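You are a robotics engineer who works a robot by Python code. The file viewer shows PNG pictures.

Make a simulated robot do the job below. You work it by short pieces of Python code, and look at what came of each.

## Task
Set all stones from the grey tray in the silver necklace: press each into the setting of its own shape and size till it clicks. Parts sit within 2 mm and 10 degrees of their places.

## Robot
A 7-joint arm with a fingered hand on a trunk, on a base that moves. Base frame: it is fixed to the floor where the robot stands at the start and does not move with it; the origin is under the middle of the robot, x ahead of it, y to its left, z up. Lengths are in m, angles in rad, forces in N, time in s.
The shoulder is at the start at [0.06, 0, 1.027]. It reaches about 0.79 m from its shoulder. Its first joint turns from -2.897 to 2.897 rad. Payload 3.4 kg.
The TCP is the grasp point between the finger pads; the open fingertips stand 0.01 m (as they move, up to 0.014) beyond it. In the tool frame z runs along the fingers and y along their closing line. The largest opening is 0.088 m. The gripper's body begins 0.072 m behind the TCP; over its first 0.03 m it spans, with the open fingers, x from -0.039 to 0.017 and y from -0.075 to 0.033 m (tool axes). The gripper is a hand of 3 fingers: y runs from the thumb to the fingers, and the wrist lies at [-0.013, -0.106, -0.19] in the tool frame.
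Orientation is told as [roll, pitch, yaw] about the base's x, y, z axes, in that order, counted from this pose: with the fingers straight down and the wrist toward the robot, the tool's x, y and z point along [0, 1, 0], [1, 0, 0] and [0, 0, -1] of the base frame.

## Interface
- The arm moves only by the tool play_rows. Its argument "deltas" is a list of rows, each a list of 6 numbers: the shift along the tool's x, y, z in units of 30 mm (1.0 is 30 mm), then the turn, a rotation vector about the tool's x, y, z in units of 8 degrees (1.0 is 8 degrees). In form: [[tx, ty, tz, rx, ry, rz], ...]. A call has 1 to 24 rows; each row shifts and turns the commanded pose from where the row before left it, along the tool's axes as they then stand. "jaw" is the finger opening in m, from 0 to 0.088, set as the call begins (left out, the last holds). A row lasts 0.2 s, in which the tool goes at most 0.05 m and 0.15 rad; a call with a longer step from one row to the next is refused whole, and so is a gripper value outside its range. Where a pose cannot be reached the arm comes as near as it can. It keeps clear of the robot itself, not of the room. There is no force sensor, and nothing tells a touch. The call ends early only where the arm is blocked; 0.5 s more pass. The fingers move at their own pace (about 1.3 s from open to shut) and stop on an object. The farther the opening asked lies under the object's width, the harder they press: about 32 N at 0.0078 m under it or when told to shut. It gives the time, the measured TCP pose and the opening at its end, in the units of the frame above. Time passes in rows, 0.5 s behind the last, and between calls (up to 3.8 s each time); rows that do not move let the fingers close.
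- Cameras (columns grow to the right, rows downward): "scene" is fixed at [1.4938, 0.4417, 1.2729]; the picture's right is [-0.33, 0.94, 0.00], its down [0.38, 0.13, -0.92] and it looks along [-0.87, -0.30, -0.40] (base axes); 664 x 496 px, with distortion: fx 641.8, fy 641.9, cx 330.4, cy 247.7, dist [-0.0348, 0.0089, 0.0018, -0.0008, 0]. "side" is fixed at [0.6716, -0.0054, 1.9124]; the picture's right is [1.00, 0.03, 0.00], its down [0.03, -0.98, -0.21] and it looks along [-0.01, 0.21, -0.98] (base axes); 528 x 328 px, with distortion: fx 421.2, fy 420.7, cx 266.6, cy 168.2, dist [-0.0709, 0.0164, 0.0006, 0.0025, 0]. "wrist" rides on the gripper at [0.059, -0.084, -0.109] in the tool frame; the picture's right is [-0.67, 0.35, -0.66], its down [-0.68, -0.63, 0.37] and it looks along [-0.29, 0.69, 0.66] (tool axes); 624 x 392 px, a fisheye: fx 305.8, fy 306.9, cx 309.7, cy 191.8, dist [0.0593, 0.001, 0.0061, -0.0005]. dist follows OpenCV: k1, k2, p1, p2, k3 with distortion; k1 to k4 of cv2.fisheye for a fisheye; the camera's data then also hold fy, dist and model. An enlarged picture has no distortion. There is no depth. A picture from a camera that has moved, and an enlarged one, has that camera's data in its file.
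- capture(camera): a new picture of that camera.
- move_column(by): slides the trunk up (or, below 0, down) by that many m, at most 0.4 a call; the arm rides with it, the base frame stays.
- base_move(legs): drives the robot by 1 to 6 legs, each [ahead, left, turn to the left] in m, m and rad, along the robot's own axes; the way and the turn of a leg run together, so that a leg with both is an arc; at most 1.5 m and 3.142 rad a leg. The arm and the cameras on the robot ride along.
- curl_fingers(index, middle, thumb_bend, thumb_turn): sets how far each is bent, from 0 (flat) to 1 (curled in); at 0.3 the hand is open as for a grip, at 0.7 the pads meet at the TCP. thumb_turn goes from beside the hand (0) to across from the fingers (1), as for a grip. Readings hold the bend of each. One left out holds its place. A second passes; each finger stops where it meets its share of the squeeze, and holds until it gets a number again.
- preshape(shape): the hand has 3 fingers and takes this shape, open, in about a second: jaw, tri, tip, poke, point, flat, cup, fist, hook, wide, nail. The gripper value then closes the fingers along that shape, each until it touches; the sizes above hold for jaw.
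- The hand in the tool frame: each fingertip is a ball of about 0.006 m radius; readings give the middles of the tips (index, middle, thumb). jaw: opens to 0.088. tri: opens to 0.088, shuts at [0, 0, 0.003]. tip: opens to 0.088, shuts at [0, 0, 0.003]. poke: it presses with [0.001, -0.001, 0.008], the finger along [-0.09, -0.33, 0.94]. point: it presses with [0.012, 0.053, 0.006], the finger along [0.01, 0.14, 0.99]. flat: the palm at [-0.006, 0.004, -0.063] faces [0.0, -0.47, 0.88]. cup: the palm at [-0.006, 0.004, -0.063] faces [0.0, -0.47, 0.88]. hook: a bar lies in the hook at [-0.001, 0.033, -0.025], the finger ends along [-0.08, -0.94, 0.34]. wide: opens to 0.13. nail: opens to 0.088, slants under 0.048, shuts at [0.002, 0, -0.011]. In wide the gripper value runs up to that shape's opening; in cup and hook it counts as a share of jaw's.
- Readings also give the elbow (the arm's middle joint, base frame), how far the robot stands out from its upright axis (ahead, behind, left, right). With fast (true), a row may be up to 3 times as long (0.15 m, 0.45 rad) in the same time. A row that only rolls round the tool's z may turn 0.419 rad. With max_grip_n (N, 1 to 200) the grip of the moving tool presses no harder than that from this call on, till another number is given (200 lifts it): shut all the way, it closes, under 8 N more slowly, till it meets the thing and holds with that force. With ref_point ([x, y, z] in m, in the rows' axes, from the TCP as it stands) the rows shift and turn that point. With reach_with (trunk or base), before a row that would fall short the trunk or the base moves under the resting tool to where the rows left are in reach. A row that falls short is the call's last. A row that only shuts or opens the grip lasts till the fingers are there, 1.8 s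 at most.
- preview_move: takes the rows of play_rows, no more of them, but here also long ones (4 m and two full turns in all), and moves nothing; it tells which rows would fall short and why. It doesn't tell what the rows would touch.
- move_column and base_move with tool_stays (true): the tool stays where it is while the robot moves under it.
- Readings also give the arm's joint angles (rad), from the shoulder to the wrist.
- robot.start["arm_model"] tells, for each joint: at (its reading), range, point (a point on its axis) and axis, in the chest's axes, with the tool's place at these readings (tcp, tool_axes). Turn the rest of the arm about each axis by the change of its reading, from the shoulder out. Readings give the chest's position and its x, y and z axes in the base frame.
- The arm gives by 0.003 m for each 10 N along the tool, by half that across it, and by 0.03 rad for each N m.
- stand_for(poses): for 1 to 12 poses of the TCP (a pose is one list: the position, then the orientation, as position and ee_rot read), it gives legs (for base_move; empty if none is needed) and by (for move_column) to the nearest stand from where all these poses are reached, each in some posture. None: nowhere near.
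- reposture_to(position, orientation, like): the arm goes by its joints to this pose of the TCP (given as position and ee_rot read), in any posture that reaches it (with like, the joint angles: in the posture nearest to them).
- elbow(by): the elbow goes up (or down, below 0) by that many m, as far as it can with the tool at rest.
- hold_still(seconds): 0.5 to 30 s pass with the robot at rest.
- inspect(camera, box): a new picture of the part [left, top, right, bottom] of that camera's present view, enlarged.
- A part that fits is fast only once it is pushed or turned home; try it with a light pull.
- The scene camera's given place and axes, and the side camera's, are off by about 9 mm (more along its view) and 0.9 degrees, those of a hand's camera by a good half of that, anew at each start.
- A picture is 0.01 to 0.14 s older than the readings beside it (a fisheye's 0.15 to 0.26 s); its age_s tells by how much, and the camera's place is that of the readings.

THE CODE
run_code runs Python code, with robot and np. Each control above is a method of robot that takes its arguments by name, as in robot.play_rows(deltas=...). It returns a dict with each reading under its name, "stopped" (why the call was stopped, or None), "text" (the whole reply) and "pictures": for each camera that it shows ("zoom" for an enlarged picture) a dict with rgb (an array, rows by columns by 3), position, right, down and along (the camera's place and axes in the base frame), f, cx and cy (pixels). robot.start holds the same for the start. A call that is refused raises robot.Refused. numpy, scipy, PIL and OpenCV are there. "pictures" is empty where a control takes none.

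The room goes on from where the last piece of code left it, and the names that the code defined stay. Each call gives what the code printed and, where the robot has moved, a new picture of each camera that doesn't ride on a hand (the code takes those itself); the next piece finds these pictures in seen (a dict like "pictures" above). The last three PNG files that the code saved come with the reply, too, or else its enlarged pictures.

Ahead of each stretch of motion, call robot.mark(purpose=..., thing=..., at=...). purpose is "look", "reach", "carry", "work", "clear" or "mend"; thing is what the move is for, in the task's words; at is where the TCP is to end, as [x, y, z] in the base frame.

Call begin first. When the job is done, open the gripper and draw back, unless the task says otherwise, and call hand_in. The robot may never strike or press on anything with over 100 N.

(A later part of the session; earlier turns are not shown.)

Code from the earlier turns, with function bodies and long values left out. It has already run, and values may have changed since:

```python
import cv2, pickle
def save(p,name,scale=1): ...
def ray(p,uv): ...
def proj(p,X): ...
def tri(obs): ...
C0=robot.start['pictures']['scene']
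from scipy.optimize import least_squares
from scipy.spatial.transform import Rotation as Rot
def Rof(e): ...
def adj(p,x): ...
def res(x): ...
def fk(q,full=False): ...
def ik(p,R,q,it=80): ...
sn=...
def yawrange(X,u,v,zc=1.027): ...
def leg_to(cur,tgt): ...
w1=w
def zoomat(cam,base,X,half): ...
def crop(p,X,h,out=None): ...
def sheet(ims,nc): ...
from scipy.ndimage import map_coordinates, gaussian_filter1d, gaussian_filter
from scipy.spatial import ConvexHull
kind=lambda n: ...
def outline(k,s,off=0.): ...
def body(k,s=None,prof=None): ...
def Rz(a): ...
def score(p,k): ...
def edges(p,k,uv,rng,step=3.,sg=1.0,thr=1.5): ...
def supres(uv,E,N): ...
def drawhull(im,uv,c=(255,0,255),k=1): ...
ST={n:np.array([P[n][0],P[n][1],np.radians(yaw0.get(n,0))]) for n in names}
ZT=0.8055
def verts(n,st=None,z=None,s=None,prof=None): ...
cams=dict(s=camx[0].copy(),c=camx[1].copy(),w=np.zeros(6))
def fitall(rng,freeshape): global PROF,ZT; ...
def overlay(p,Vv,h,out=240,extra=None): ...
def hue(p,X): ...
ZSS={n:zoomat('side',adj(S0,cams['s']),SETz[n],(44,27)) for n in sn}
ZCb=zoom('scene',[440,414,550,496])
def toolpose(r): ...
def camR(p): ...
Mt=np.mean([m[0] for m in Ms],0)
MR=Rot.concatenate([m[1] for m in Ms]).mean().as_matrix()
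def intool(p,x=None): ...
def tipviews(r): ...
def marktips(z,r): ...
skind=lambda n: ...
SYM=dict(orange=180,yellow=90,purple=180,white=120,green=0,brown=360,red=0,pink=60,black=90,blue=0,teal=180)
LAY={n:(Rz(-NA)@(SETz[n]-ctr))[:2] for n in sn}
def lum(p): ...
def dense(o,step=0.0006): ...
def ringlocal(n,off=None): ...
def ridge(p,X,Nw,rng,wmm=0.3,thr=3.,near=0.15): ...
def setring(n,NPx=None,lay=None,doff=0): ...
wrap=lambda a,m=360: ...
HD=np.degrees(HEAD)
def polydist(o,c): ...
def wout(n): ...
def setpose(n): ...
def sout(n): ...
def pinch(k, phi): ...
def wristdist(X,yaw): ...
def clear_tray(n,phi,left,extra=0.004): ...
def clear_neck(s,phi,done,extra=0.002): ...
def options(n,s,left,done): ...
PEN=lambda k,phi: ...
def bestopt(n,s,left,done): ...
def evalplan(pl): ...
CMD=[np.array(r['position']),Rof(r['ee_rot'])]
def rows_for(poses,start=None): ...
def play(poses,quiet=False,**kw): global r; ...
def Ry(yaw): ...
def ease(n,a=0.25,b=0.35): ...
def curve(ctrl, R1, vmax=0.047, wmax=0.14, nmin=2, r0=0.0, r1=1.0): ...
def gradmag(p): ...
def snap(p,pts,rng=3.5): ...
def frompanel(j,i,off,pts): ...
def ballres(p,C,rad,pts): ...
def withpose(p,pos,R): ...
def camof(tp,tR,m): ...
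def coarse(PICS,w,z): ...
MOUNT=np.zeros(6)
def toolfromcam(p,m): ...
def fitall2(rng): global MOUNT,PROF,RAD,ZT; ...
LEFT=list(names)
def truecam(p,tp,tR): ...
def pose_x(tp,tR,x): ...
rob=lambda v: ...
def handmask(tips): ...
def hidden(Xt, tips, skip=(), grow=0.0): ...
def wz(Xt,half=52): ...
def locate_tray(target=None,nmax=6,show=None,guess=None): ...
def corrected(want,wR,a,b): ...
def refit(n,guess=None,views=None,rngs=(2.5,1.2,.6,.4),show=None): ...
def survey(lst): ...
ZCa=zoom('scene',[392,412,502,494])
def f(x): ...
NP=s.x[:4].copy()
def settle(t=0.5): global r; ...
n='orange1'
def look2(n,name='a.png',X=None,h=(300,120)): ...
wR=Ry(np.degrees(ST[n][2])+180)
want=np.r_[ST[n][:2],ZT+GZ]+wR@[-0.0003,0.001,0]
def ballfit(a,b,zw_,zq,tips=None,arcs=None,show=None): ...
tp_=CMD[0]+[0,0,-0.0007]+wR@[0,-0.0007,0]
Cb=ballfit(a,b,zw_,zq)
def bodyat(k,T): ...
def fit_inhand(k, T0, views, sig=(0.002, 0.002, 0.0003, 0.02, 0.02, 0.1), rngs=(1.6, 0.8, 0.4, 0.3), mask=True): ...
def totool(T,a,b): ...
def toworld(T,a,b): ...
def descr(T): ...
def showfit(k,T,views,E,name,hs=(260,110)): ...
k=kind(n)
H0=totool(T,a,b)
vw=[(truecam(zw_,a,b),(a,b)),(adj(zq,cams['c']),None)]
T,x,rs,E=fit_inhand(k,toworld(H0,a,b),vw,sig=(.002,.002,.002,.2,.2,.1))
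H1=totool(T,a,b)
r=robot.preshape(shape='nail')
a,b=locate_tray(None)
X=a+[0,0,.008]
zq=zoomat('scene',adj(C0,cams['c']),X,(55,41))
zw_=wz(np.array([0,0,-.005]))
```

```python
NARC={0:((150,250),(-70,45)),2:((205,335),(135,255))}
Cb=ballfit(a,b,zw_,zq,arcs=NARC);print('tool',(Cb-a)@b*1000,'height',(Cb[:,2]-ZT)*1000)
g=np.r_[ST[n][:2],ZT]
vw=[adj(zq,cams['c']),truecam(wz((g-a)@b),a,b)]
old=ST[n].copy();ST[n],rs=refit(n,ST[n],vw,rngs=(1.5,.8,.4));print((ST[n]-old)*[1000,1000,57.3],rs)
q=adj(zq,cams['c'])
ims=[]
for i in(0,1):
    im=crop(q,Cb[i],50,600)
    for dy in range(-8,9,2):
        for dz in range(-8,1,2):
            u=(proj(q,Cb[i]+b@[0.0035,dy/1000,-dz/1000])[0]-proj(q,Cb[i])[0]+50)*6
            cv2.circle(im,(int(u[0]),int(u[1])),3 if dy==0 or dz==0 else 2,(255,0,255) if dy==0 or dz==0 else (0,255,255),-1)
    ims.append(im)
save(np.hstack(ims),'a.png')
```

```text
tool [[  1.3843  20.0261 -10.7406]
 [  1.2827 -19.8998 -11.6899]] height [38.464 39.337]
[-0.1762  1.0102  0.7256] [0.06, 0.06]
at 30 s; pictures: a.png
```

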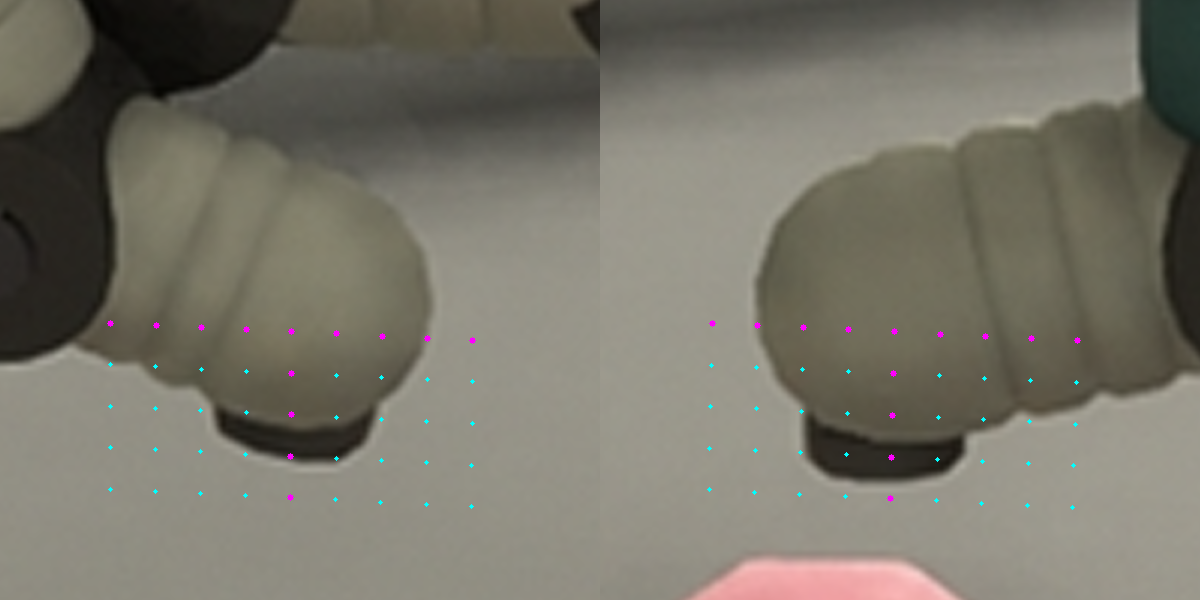

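```python
wR=Ry(np.degrees(ST[n][2])+180);want=np.r_[ST[n][:2],ZT-0.0015]+wR@[-0.0013,0.0004,0]
tp_,tR_=corrected(want,wR,a,b);tp_[2]-=0.0008
robot.mark(purpose='mend',thing='orange rectangular stone (grip anew with the nails)',at=[float(v) for v in want])
play([(tp_+[0,0,dz],tR_) for dz in(.027,.023,.019,.015,.011,.006,.002,0)],jaw=0.0215);settle();print(r['finger_gap'],r['fingertips'])
a,b=locate_tray(None);print('to go',(want-a)*1000)
def look3(name='a.png',h=(312,150),zt=-.004):
    X=toolpose(r)[0]+[0,0,-zt];zq=zoomat('scene',adj(C0,cams['c']),X,(55,41));zw_=wz(np.array([0,0,zt]))
    if name: save(np.hstack([crop(intool(zw_,MOUNT),np.array([0,0,zt]),h[0],700),crop(adj(zq,cams['c']),X,h[1],700)]),name)
    return zw_,zq
zw_,zq=look3()
Cb=ballfit(a,b,zw_,zq,arcs={0:((190,280),(-70,20)),2:((205,335),(160,255))});print('tool',(Cb-a)@b*1000,'height',(Cb[:,2]-ZT)*1000)
```

```text
t 31.8 pos [0.5993 0.1376 0.8028] err mm [ 1.6  1.1 -0.1] rot mrad [4. 2. 2.] gap 0.0224 tips [0.002, 0.0171, -0.0108] [0.0025, -0.0167, -0.0121]  {"joints allow a turn about the tool's z of": [6.283, -2.618]}
0.0224 [[0.002, 0.0171, -0.0108], [-0.0068, -0.0034, -0.0395], [0.0025, -0.0167, -0.0121]]
tray fix: vision-reading mm [-0.2   0.11 -0.18] mrad [-2.9 -0.5 -0.7] vision-cmd [ 1.03  1.29 -0.26] [0.2 3.3 0.9] {'yellow1': 0.02, 'black1': 0.05, 'white2': 0.05, 'purple1': 0.06, 'red2': 0.05, 'orange2': 0.04}
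to go [-0.523  -0.6198  0.6696]
tool [[  1.7491  17.2585 -11.0176]
 [  1.4834 -16.4322 -11.149 ]] height [8.7889 9.025 ]
at 32 s; pictures: scene, side, a.png
```

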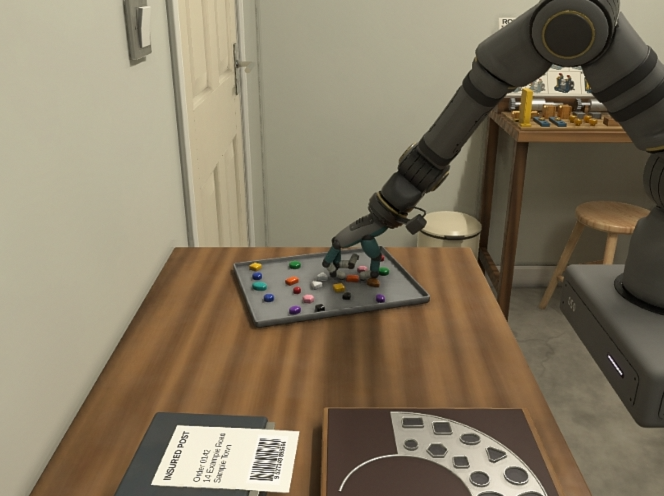

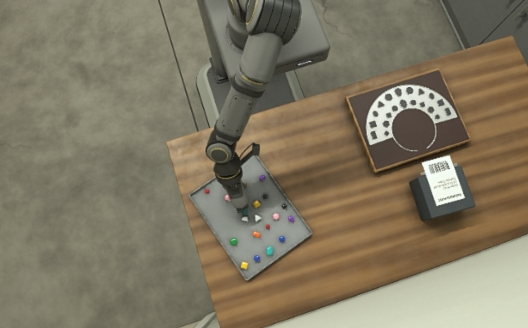

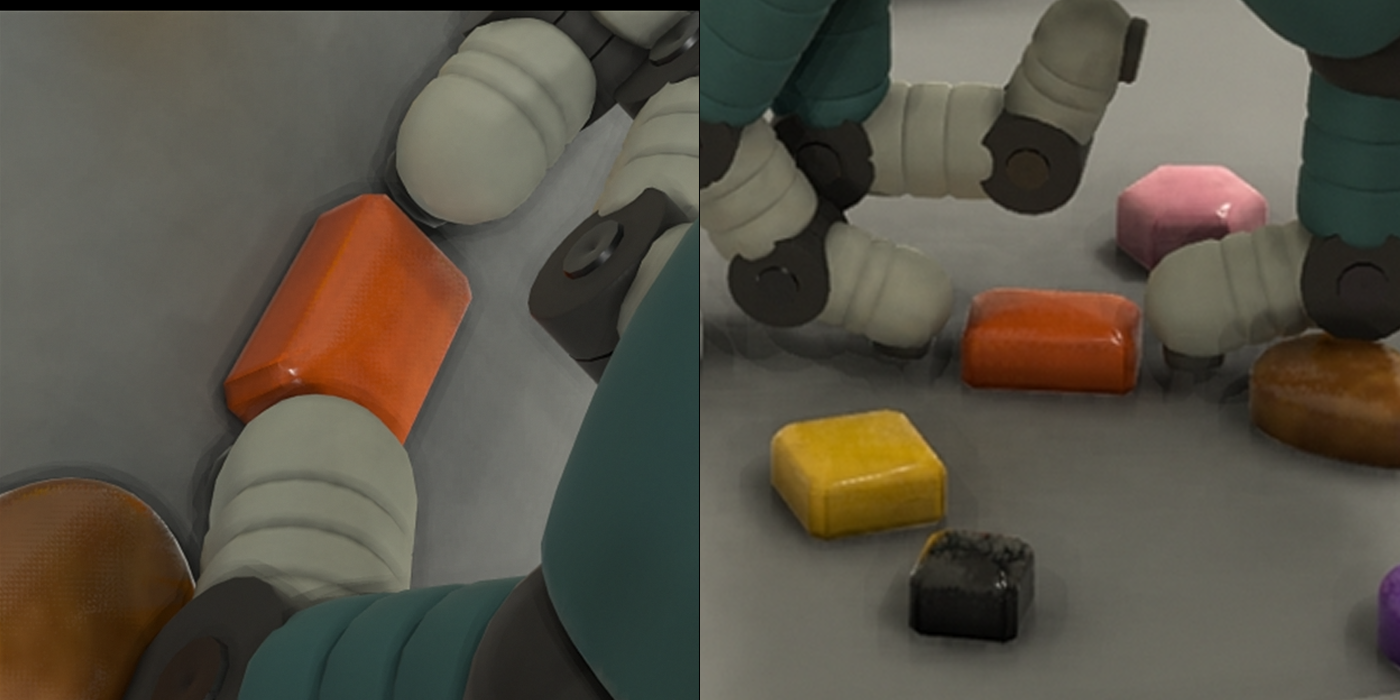

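```python
play([(CMD[0],CMD[1])],jaw=0.0,max_grip_n=5);settle();print(r['finger_gap'],r['fingertips'],r['bend'])
a,b=locate_tray(None);print('height',(a[2]-ZT)*1000)
zw_,zq=look3(h=(250,110))
vw=[(truecam(zw_,a,b),(a,b)),(adj(zq,cams['c']),None)]
T,x,rs,E=fit_inhand(k,(np.r_[ST[n][:2],ZT],Rz(ST[n][2])),vw,sig=(.002,.002,.0005,.03,.03,.1));H0=totool(T,a,b);print(descr(H0),x,rs)
```

```text
t 33.5 pos [0.5988 0.1377 0.8031] err mm [1.1 1.2 0.2] rot mrad [3. 4. 2.] gap 0.0162 tips [0.0025, 0.0141, -0.0108] [0.0019, -0.0153, -0.0123]  {"joints allow a turn about the tool's z of": [6.283, -2.618]}
0.0162 [[0.0025, 0.0141, -0.0108], [-0.0066, -0.0031, -0.0474], [0.0019, -0.0153, -0.0123]] [0.72, 0.99, 0.5, 1.0]
tray fix: vision-reading mm [-0.2   0.17  0.02] mrad [-2.2  0.  -0.5] vision-cmd [0.92 1.35 0.34] [1.  3.8 1.1] {'brown': 0.06, 'yellow1': 0.03, 'black1': 0.06, 'white2': 0.04, 'purple1': 0.07, 'red2': 0.04}
height -1.569105671279769
base mm [ 1.29 -0.52 -1.65] tilt(x,y) deg [-0.7 -0.9] yaw -179.0 [ 0.0003  0.0008  0.0001 -0.0091 -0.0118  0.02  ] [(141, 0.03), (62, 0.04)]
at 34 s; pictures: scene, side, a.png
```

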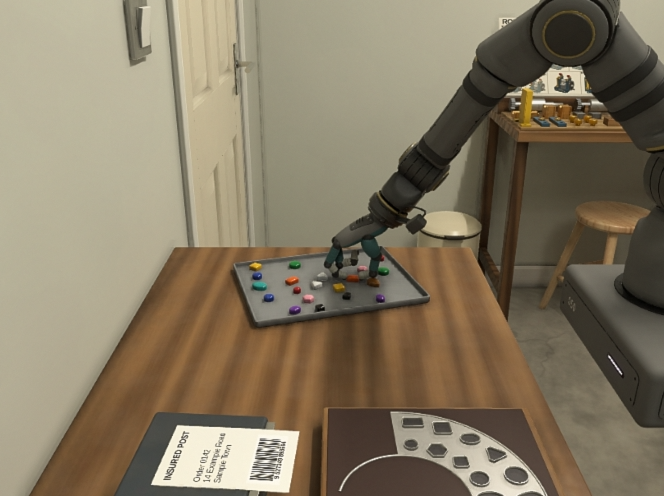

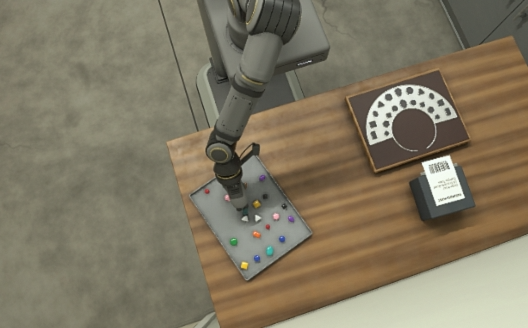

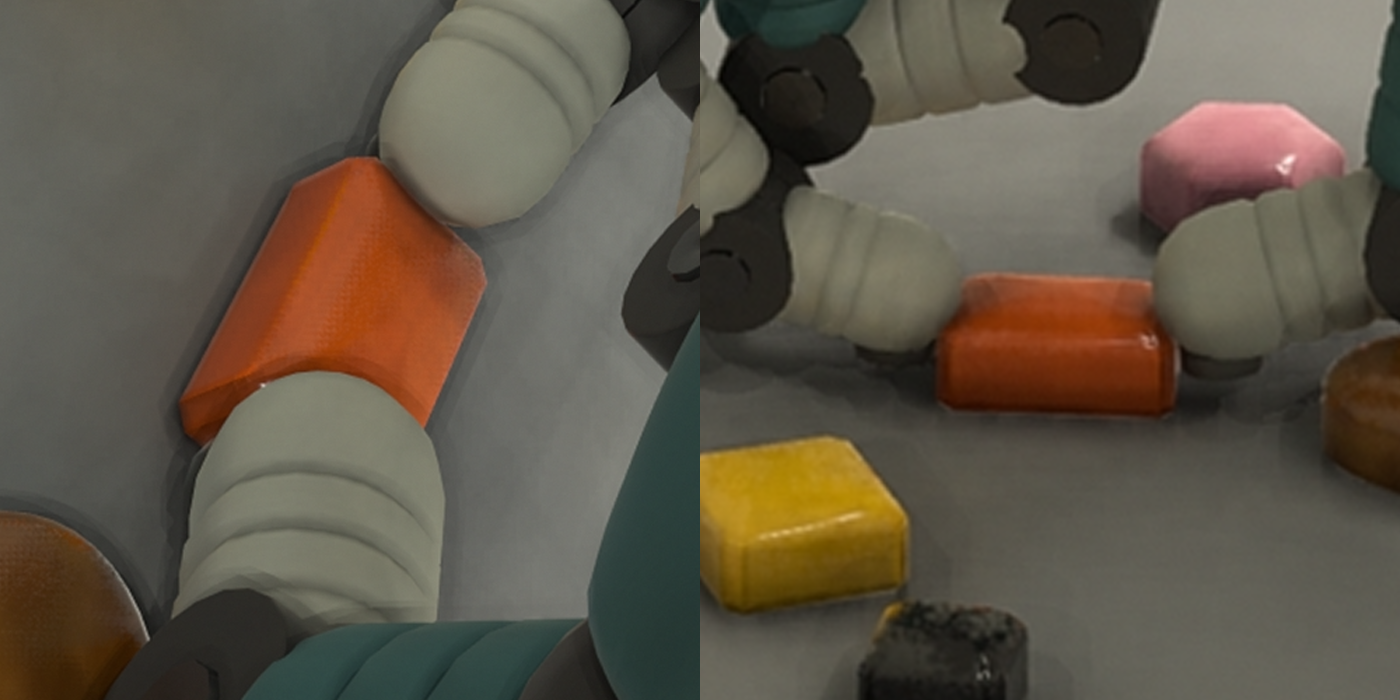

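```python
robot.mark(purpose='carry',thing='orange rectangular stone',at=[float(v) for v in setpose('rectL')[0]+[0,0,-.005]])
play([(CMD[0]+[0,0,dz],CMD[1]) for dz in(.004,.012,.02)]);settle();print(r['finger_gap'],r['fingertips'],r['bend'])
a,b=locate_tray(None)
zw_,zq=look3('b.png',h=(250,110))
vw=[(truecam(zw_,a,b),(a,b)),(adj(zq,cams['c']),None)]
T,x,rs,E=fit_inhand(k,toworld(H0,a,b),vw,sig=(.002,.002,.002,.2,.2,.1));H1=totool(T,a,b);print(descr(H1),x,rs)
showfit(k,T,vw,E,'a.png');
```

```text
t 35.2 pos [0.5988 0.1378 0.8221] err mm [ 1.1  1.3 -0.8] rot mrad [4. 2. 2.] gap 0.0162 tips [0.0025, 0.0141, -0.0108] [0.0019, -0.0153, -0.0123]  {"joints allow a turn about the tool's z of": [0.349, -2.618]}
0.0162 [[0.0025, 0.0141, -0.0108], [-0.0064, -0.0018, -0.048], [0.0019, -0.0153, -0.0123]] [0.72, 0.99, 0.5, 1.0]
tray fix: vision-reading mm [-0.23 -0.12  0.78] mrad [-0.1  0.4 -0.1] vision-cmd [0.9  1.06 0.  ] [1.1 3.6 1.5] {'brown': 0.05, 'yellow1': 0.04, 'black1': 0.05, 'white2': 0.05, 'purple1': 0.07, 'red2': 0.05}
base mm [ 0.93 -0.63 -1.39] tilt(x,y) deg [ 5.1 -1.3] yaw -179.6 [ 0.0002  0.0002 -0.0003 -0.0329  0.0969 -0.0124] [(141, 0.03), (63, 0.03)]
at 36 s; pictures: scene, side, b.png, a.png
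```

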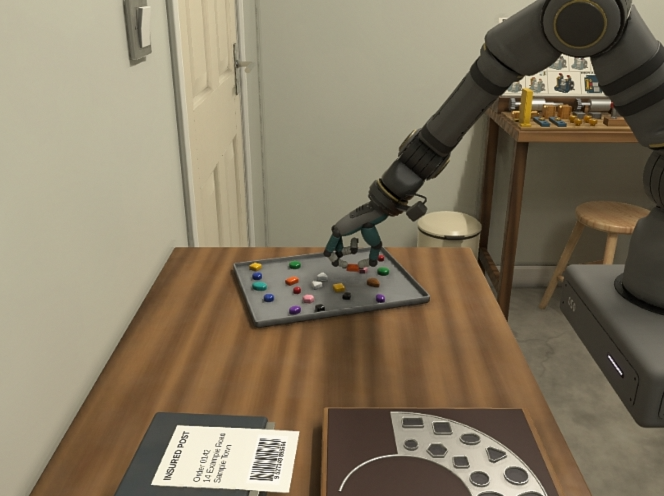

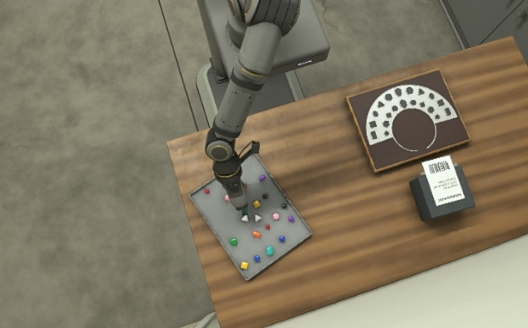

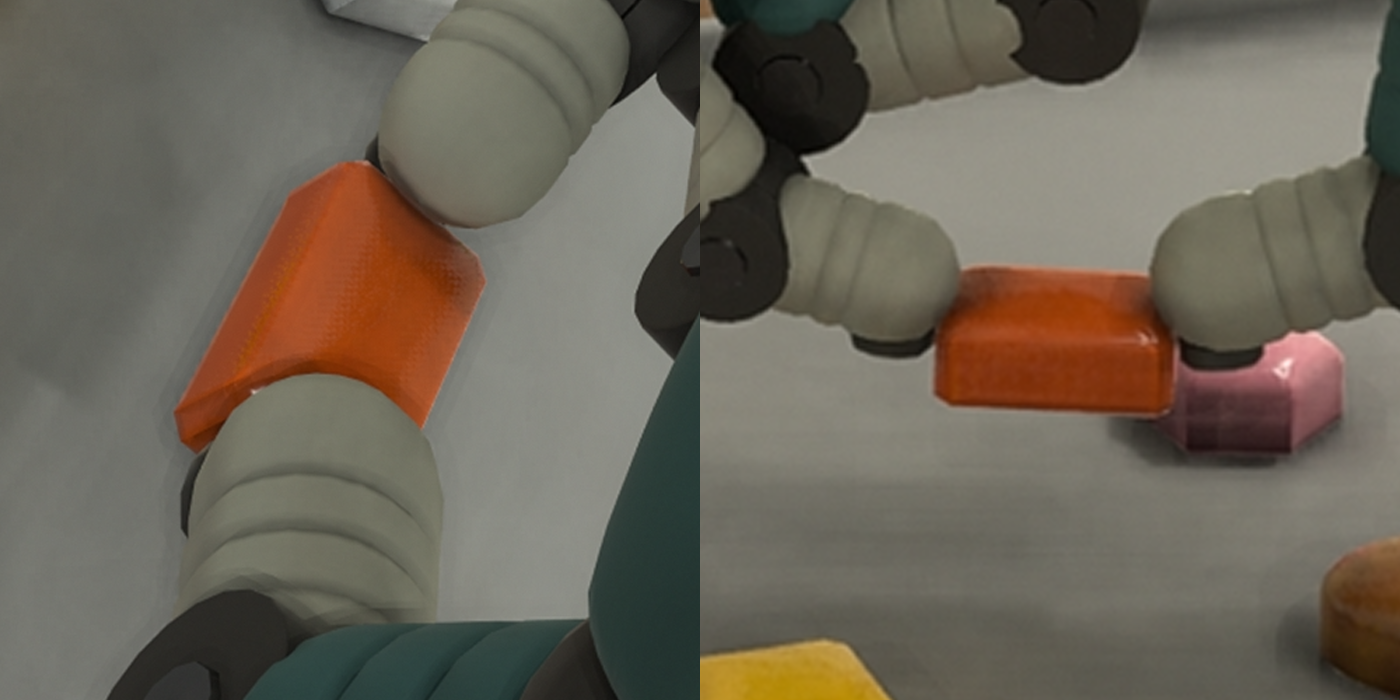

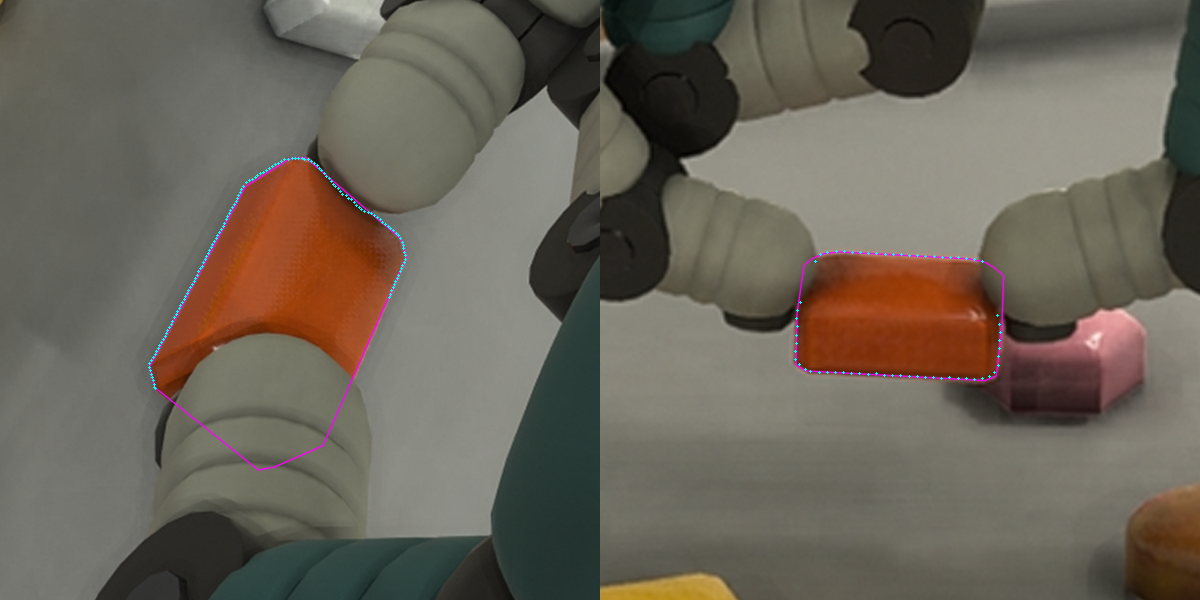

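```python
settle(1.5)
a,b=locate_tray(None)
zw_,zq=look3(None)
vw=[(truecam(zw_,a,b),(a,b)),(adj(zq,cams['c']),None)]
T,x,rs,E=fit_inhand(k,toworld(H1,a,b),vw,sig=(.002,.002,.002,.2,.2,.1));H2=totool(T,a,b);print(descr(H2),x,rs)
showfit(k,T,vw,E,'a.png');
T,x,rs,E=fit_inhand(k,toworld(H0,a,b),vw[:1],sig=(.002,.002,.0004,.2,.2,.1));print('wrist only',descr(totool(T,a,b)),rs)
```

```text
tray fix: vision-reading mm [-0.25 -0.1   0.75] mrad [-1.8 -0.1 -0.3] vision-cmd [ 0.88  1.08 -0.03] [1.4 3.6 1.3] {'brown': 0.06, 'yellow1': 0.03, 'black1': 0.07, 'white2': 0.05, 'purple1': 0.08, 'red2': 0.06}
base mm [ 0.81 -0.57 -1.27] tilt(x,y) deg [ 4.3 -1.7] yaw -177.2 [-0.0002 -0.0001 -0.0001 -0.0003 -0.0145  0.0427] [(140, 0.06), (62, 0.04)]
wrist only base mm [ 0.98 -0.98 -1.72] tilt(x,y) deg [6.8 0.4] yaw 179.5 [(141, 0.02)]
at 37 s; pictures: scene, side, a.png
```

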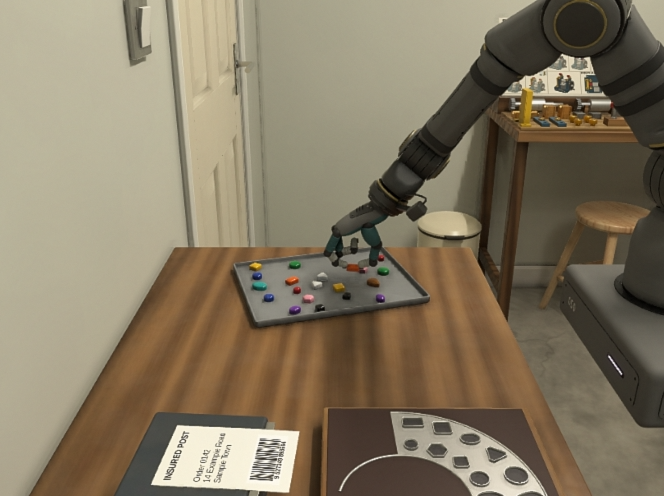

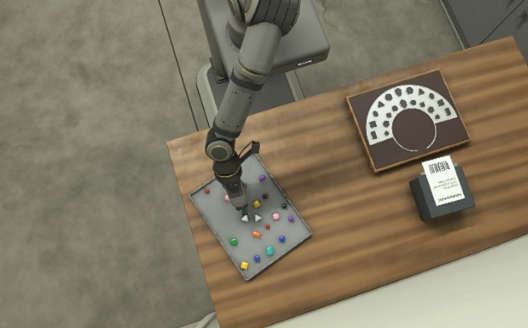

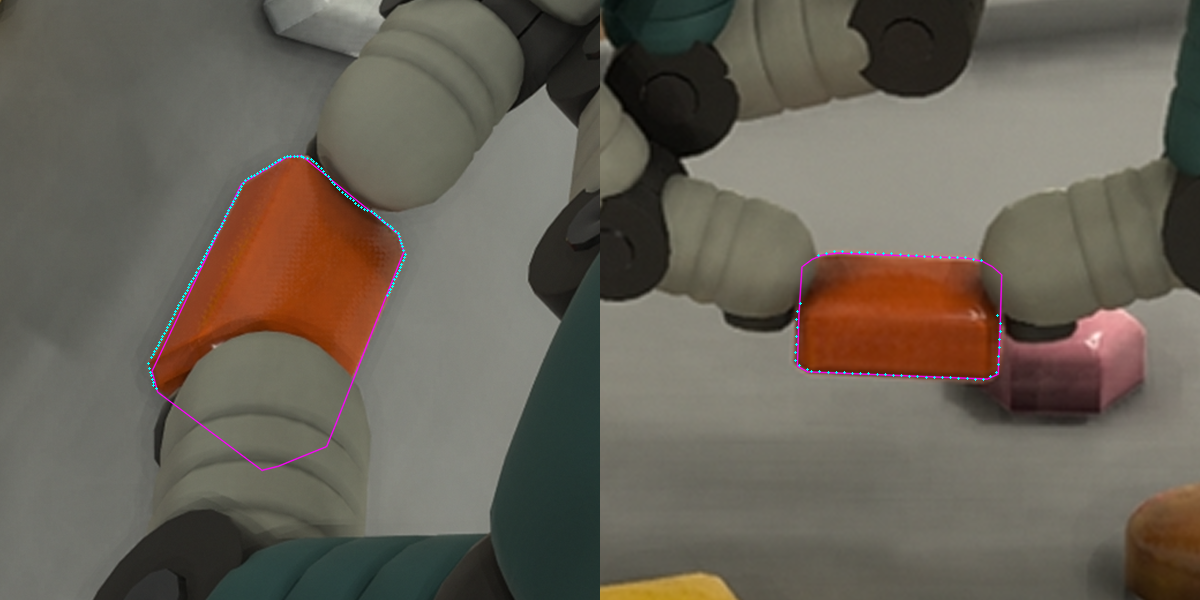

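```python
LEFT.remove(n);HELD=H1;s_='rectL'
X,a0=setpose(s_);yw=np.degrees(a0)+180;print(X,wrap(yw-HD))
tgt=X+[0,0,0.025]-Ry(yw)@HELD[0]
robot.mark(purpose='carry',thing='orange rectangular stone',at=[float(v) for v in tgt-[0,0,.028]])
ps_=curve([CMD[0]+[0,0,.05],tgt+[0,0,.04],tgt],Ry(yw));print(len(ps_))
play(ps_);settle()
w=robot.capture(camera='wrist')['pictures']['wrist'];save(w,'a.png',2)
a,b=toolpose(r)
def neckpics(a,b,lst,half=52):
    out={}
    for s in lst:
        Xt=(setpose(s)[0]-a)@b;u=proj(intool(w1,MOUNT),Xt)[0]
        if 45<u[0]<580 and 35<u[1]<357 and (Xt-Mt)@MR[:,2]>0.03: out[s]=wz(Xt,half)
    return out
NV=[];pics=neckpics(a,b,sn);NV.append((r,pics));print(list(pics))
save(sheet([overlay(truecam(p,a,b),setring(s)[0],300,400) for s,p in pics.items()],3),'b.png')
```

```text
[0.9449 0.3218 0.8287] -0.020887839087436078
13
t 40.8 pos [0.9435 0.3218 0.8528] err mm [-0.7  0.9  0.5] rot mrad [2. 1. 4.] gap 0.0158 tips [0.0025, 0.0141, -0.0108] [0.0031, -0.0148, -0.0122]  {"joints allow a turn about the tool's z of": [2.793, -0.349]}
['rectL', 'sqL', 'ovalL', 'triL', 'redL', 'hexL', 'blackL', 'blueL']
at 41 s; pictures: scene, side, a.png, b.png
```

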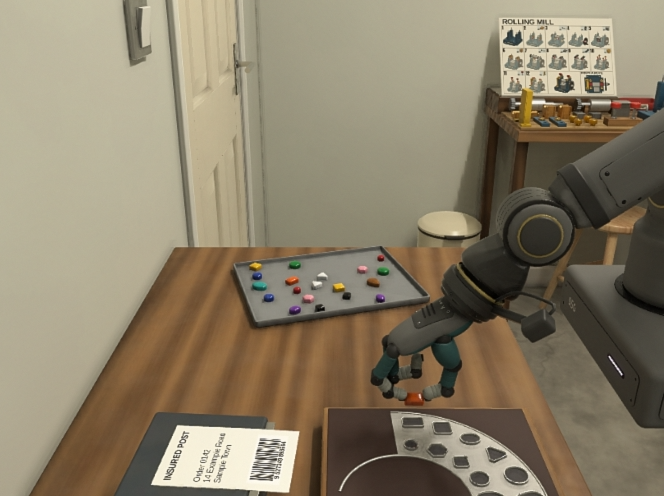

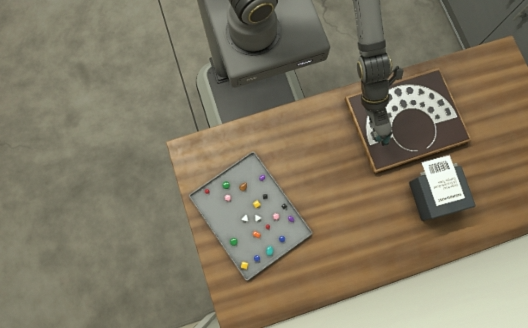

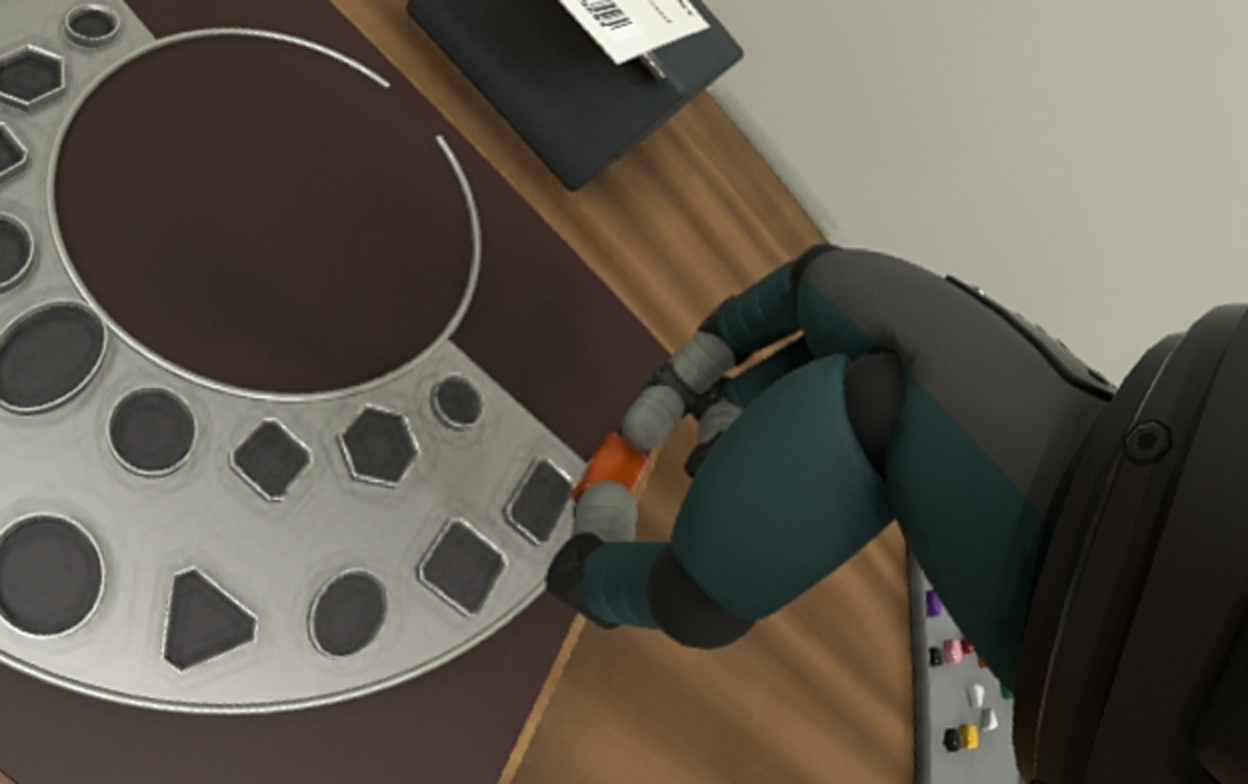

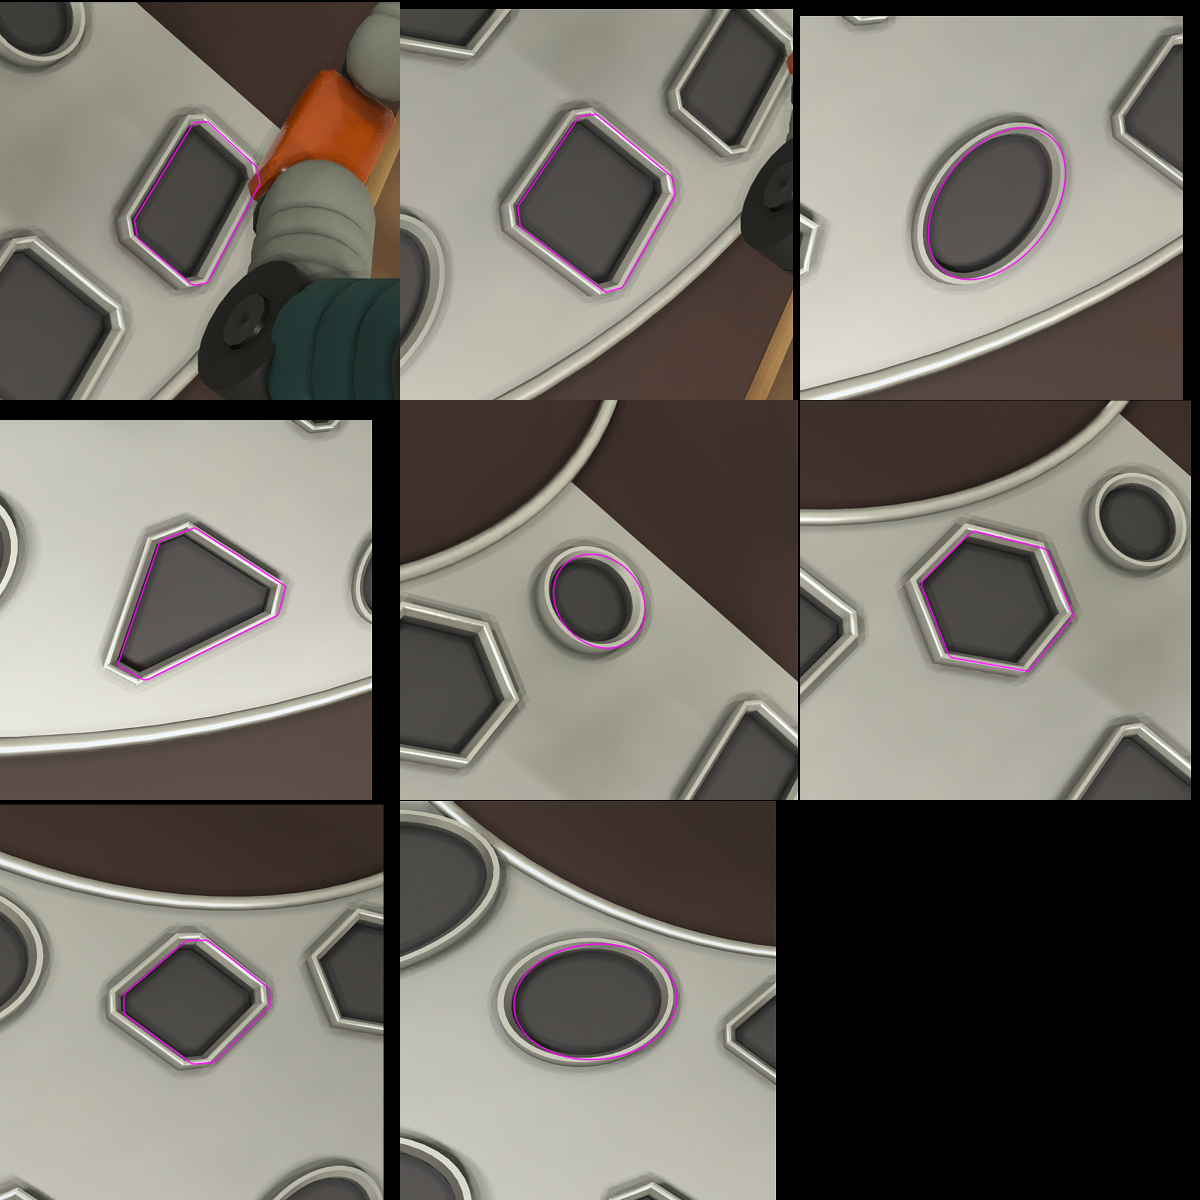

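```python
save(sheet([crop(truecam(pics[s],a,b),setpose(s)[0],170,680) for s in('sqL','ovalL','redL','blueL')],2),'a.png')
```

```text
at 41 s; pictures: a.png
```

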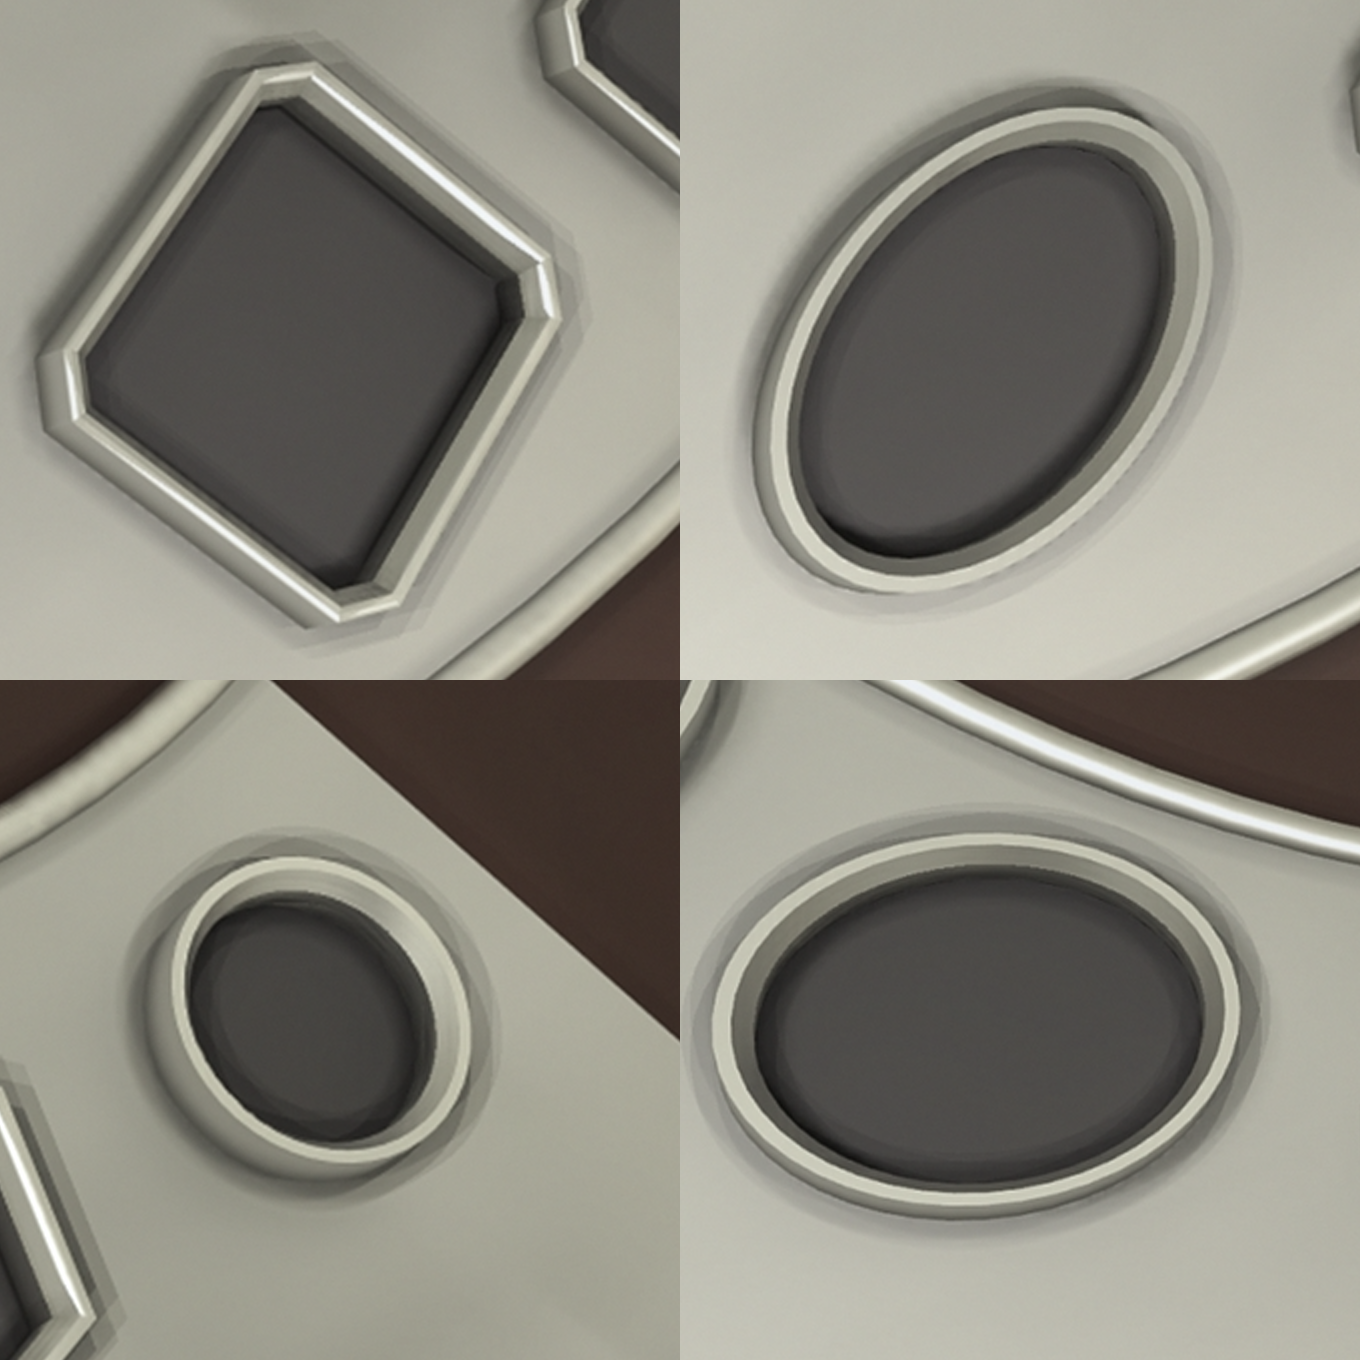

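```python
base=[s for s in sn if not s.endswith('R')]
for s in base:
    if s.endswith('L'):
        o=s[:-1]+'R';m=np.array([(LAY[s][0]-LAY[o][0])/2,(LAY[s][1]+LAY[o][1])/2]);LAY[s]=m;LAY[o]=m*[-1,1]
    else: LAY[s][0]=0
RP=np.array([1.45,0.45,1.6]) # ridge offset, chamfer-foot offset, chamfer depth (mm)
RL={s:ringlocal(s,1.0) for s in sn}
def rings(s,NPx=None,lay=None,rp=None):
    rp=RP if rp is None else rp
    X,Nw=setring(s,NPx,lay,(rp[0]-1)/1000);B=setring(s,NPx,lay,(rp[1]-1)/1000)[0]-[0,0,rp[2]/1000]
    return X,B,Nw
def stepedge(p,X,Nw,rng,thr=2.,far=0.2):
    v=p['position']-X;v[:,2]=0;v/=np.linalg.norm(v,axis=1,keepdims=True)
    uv=proj(p,X);t=np.cross([0,0,1.],Nw);tu=proj(p,X+t*1e-4)-uv;tu/=np.linalg.norm(tu,axis=1,keepdims=True)
    nu=np.c_[tu[:,1],-tu[:,0]];nu*=np.sign(((proj(p,X+Nw*1e-4)-uv)*nu).sum(1))[:,None]
    ppm=p['f']/np.mean((X-p['position'])@p['along'])/1000;R=rng*ppm;d=np.arange(-R-4,R+4,0.25);L=lum(p);val=0
    for o in(-1,0,1):
        xy=uv[:,None]+nu[:,None]*d[None,:,None]+tu[:,None]*o;val=val+map_coordinates(L,[xy[...,1],xy[...,0]],order=1,mode='nearest')/3
    g=gaussian_filter1d(np.log(val+10)*40,4,axis=1,order=1)*4;g[:,np.abs(d)>R]=-99
    j=g.argmax(1);gm=g[np.arange(len(j)),j];H,W=L.shape;m=R+4
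    ok=(gm>thr)&(np.abs(d[j])<R-.3)&((v*Nw).sum(1)<-far)&(uv[:,0]>m)&(uv[:,1]>m)&(uv[:,0]<W-m)&(uv[:,1]<H-m)
    return ok,uv+nu*d[j][:,None],nu,ppm
def nailmask(tips):
    i,t=np.array(tips[0]),np.array(tips[2])
    return [(i,i+[0,.014,-.005],.007),(i+[0,.014,-.005],i+[0,.024,-.022],.008),(i+[0,.024,-.022],np.array([.005,.025,-.068]),.011),
            (t,t+[0,-.018,-.005],.0085),(t+[0,-.018,-.005],t+[0,-.018,-.032],.010),(t+[0,-.018,-.032],np.array([0,-.03,-.075]),.014),(np.array([-.008,-.003,-.045]),np.array([-.008,.025,-.03]),.009)]
handmask=nailmask
DONE=[]
def occl(q,X,tp,tips,held,done):
    ok=np.ones(len(X),bool)
    if tp is not None:
        a,b=tp;ok&=~hidden((X-a)@b,tips,grow=.0005)
    bodies=[bodyat(skind(s),(setpose(s)[0]-[0,0,.003],Rz(setpose(s)[1]))) for s in done]+([bodyat(held[0],toworld(held[1],*tp))] if held and tp is not None else [])
    uv=proj(q,X)
    for B in bodies:
        if np.linalg.norm(B.mean(0)-X.mean(0))>0.06 or ((B-q['position'])@q['along']).min()<0.01: continue
        eq=ConvexHull(proj(q,B)).equations;ok&=(uv@eq[:,:2].T+eq[:,2]).max(1)>6
    return ok
def neckobs(q,s,rng,tp=None,tips=None,held=None,near=-1.1):
    X,B,Nw=rings(s);o1=ridge(q,X,Nw,rng,thr=2.,near=near);o2=stepedge(q,B,Nw,rng)
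    done=[d for d in DONE if d!=s]
    m1=o1[0]&occl(q,X,tp,tips,held,done);m2=o2[0]&occl(q,B,tp,tips,held,done)
    if s in DONE:
        m2[:]=False;v=q['position']-X;v[:,2]=0;m1&=(v*Nw).sum(1)/np.linalg.norm(v,axis=1)>0.15
    return (m1,o1[1],o1[2],o1[3]),(m2,o2[1],o2[2],o2[3])
def neckres(q,s,ob,NPx=None,lay=None,rp=None):
    X,B,_=rings(s,NPx,lay,rp)
    return np.concatenate([((proj(q,Y[m])-e[m])*nu[m]).sum(1)/ppm if m.any() else [] for Y,(m,e,nu,ppm) in zip((X,B),ob)])
def locate_neck(target=None,held=None,nmax=7,show=None,guess=None,pics=None,tips=None,rngs=(2.0,1.2,.6,.35,.3),quiet=False):
    tp,tR=toolpose(r) if guess is None else guess;tips=r['fingertips'] if tips is None else tips
    if pics is None:
        c=[]
        for s in sn:
            Xt=(rings(s)[0]-tp)@tR;u=proj(intool(w1,MOUNT),Xt.mean(0))[0]
            if 45<u[0]<580 and 35<u[1]<357 and (Xt.mean(0)-Mt)@MR[:,2]>0.03 and hidden(Xt[::4],tips).mean()<.6: c.append((np.linalg.norm(Xt.mean(0))+(0.02 if s in DONE else 0),s))
        pics=neckpics(tp,tR,[s for _,s in sorted(c)[:nmax]])
    x=np.zeros(6)
    for rng in rngs:
        a,b=pose_x(tp,tR,x);E={s:neckobs(truecam(p,a,b),s,rng,(a,b),tips,held) for s,p in pics.items()}
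        def f(x):
            a,b=pose_x(tp,tR,x);return np.concatenate([rob(neckres(truecam(p,a,b),s,E[s])/(rng/3))*.4 for s,p in pics.items()]+[x[:3]/.001,x[3:]/.002])
        x=least_squares(f,x,x_scale=1e-3).x
    a,b=pose_x(tp,tR,x);q={}
    for s,p in pics.items():
        v=neckres(truecam(p,a,b),s,E[s])
        if len(v): q[s]=(len(v),round(float(np.median(np.abs(v))),2))
    if not quiet: print('neck fix: vision-reading mm',np.round((a-toolpose(r)[0])*1000,2),'mrad',np.round(x[3:]*1000,1),'vision-cmd',np.round((a-CMD[0])*1000,2),np.round(Rot.from_matrix(b@CMD[1].T).as_rotvec()*1000,1),q)
    if show: save(sheet([overlay(truecam(p,a,b),rings(s)[0],200,330) for s,p in pics.items()],4),show)
    global LASTN;LASTN=dict(r=r,pics=pics,pose=(a,b),held=held,done=list(DONE),tips=tips)
    return a,b
a,b=locate_neck(held=(k,HELD),pics=pics);NV=[LASTN]
camN=dict(s=cams['s'].copy(),c=cams['c'].copy())
SCN={s:(ZCa if s in('rectL','sqL','ovalL','redL','hexL','blackL','blueL') else ZCb) for s in('rectL','sqL','ovalL','redL','hexL','blackL','blueL','triL','greenL')}
def layof(s,L): return L[s] if s in L else L[s[:-1]+'L']*[-1,1]
def neckbundle(rng,views):
    global NP,RP,MOUNT,DONE
    keep=DONE;DONE=[]
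    Ef={('s',s):neckobs(adj(ZSS[s],camN['s']),s,max(rng,.5),near=0.1) for s in sn};Ef.update({('c',s):neckobs(adj(p,camN['c']),s,rng,near=0.1) for s,p in SCN.items()})
    for s in sn: Ef['s',s][1][0][:]=False
    Ew=[]
    for v in views:
        DONE=v['done'];Ew.append({s:neckobs(truecam(p,*v['pose']),s,rng,v['pose'],v['tips'],v['held']) for s,p in v['pics'].items()})
    DONE=keep
    x0=np.r_[NP,RP,camN['s'],camN['c'],np.concatenate([LAY[s] for s in base]),np.zeros(6*len(views))];nb=19+2*len(base)
    def f(x,dbg=False):
        L=dict(zip(base,x[19:nb].reshape(-1,2)));rr=[];cm=dict(s=x[7:13],c=x[13:19])
        for (c,s),ob in Ef.items(): rr.append(rob(neckres(adj(ZSS[s] if c=='s' else SCN[s],cm[c]),s,ob,x[:4],layof(s,L),x[4:7])/(rng/3)/(2 if c=='s' else 1))*.4)
        for i,v in enumerate(views):
            a,b=pose_x(*v['pose'],x[nb+6*i:nb+6*i+6]);ra,rb=toolpose(v['r'])
            rr+=[rob(neckres(truecam(p,a,b),s,Ew[i][s],x[:4],layof(s,L),x[4:7])/(rng/3))*.4 for s,p in v['pics'].items()]
            rr+=[(a-ra)/.0008,Rot.from_matrix(b@rb.T).as_rotvec()/.002]
            if dbg: print(np.round((a-ra)*1000,2),np.round(Rot.from_matrix(b@rb.T).as_rotvec()*1000,1))
        rr+=[(cm[c]-cams[c])/.002 for c in 'sc']+[[L['drop'][0]*1e6,L['teal'][0]*1e6,L['rectL'][1]*1e6]]
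        return np.concatenate(rr)
    s=least_squares(f,x0,x_scale='jac',max_nfev=10);x=s.x;f(x,True)
    NP=x[:4];RP=x[4:7];camN['s']=x[7:13];camN['c']=x[13:19];L=dict(zip(base,x[19:nb].reshape(-1,2)))
    for s in sn: LAY[s]=layof(s,L).copy()
    for i,v in enumerate(views): v['pose']=pose_x(*v['pose'],x[nb+6*i:nb+6*i+6])
for rng in(.8,.5,.35): neckbundle(rng,NV)
print(NP,RP,camN,cams);print({s:np.round(LAY[s]*1000,2) for s in base})
a,b=locate_neck(held=(k,HELD),pics=pics,show='a.png')
save(sheet([overlay(adj(p,camN['c']),rings(s)[0],85,340) for s,p in SCN.items()],4),'b.png')
```

```text
neck fix: vision-reading mm [-0.96 -0.85 -0.69] mrad [ 1.9  0.2 -2. ] vision-cmd [-1.66  0.05 -0.19] [3.7 0.9 2.2] {'rectL': (94, 0.12), 'sqL': (158, 0.12), 'ovalL': (135, 0.02), 'triL': (163, 0.12), 'redL': (85, 0.05), 'hexL': (147, 0.15), 'blackL': (126, 0.11), 'blueL': (136, 0.07)}
[-0.1  -0.09  0.03] [-0.   0.3 -0.8]
[-0.13 -0.08  0.08] [ 0.   0.6 -0.9]
[-0.11 -0.07  0.11] [ 0.1  0.9 -1. ]
[1.0482 0.3602 0.8293 0.3526] [1.396  0.3625 0.8445] {'s': array([-0.0023,  0.0004, -0.0055, -0.0051, -0.0012,  0.0055]), 'c': array([-0.0064, -0.0073, -0.0154, -0.0047,  0.0086,  0.0203])} {'s': array([-0.0026,  0.0003, -0.0055, -0.0056, -0.0008,  0.0048]), 'c': array([-0.0069, -0.0078, -0.0148, -0.0051,  0.0074,  0.0202]), 'w': array([-0.0042,  0.0025,  0.0013,  0.0031, -0.0026, -0.0049]), 'x': array([-0.0024,  0.0029,  0.0015,  0.0025, -0.0027, -0.0042])}
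{'rectL': array([-109.36,    0.  ]), 'sqL': array([-100.34,   29.47]), 'ovalL': array([-83.57,  55.2 ]), 'triL': array([-60.27,  75.53]), 'greenL': array([-31.36,  88.74]), 'drop': array([-0.  , 93.32]), 'redL': array([-74.89,  -5.55]), 'hexL': array([-66.29,  19.4 ]), 'blackL': array([-49.73,  39.84]), 'blueL': array([-27.17,  53.31]), 'teal': array([ 0. , 58.4])}
neck fix: vision-reading mm [-0.11 -0.07  0.11] mrad [ 0.1  1.1 -1. ] vision-cmd [-0.81  0.83  0.61] [2.  1.7 3.1] {'rectL': (121, 0.03), 'sqL': (167, 0.03), 'ovalL': (135, 0.05), 'triL': (163, 0.05), 'redL': (104, 0.04), 'hexL': (149, 0.05), 'blackL': (126, 0.06), 'blueL': (136, 0.05)}
at 41 s; pictures: a.png, b.png
```

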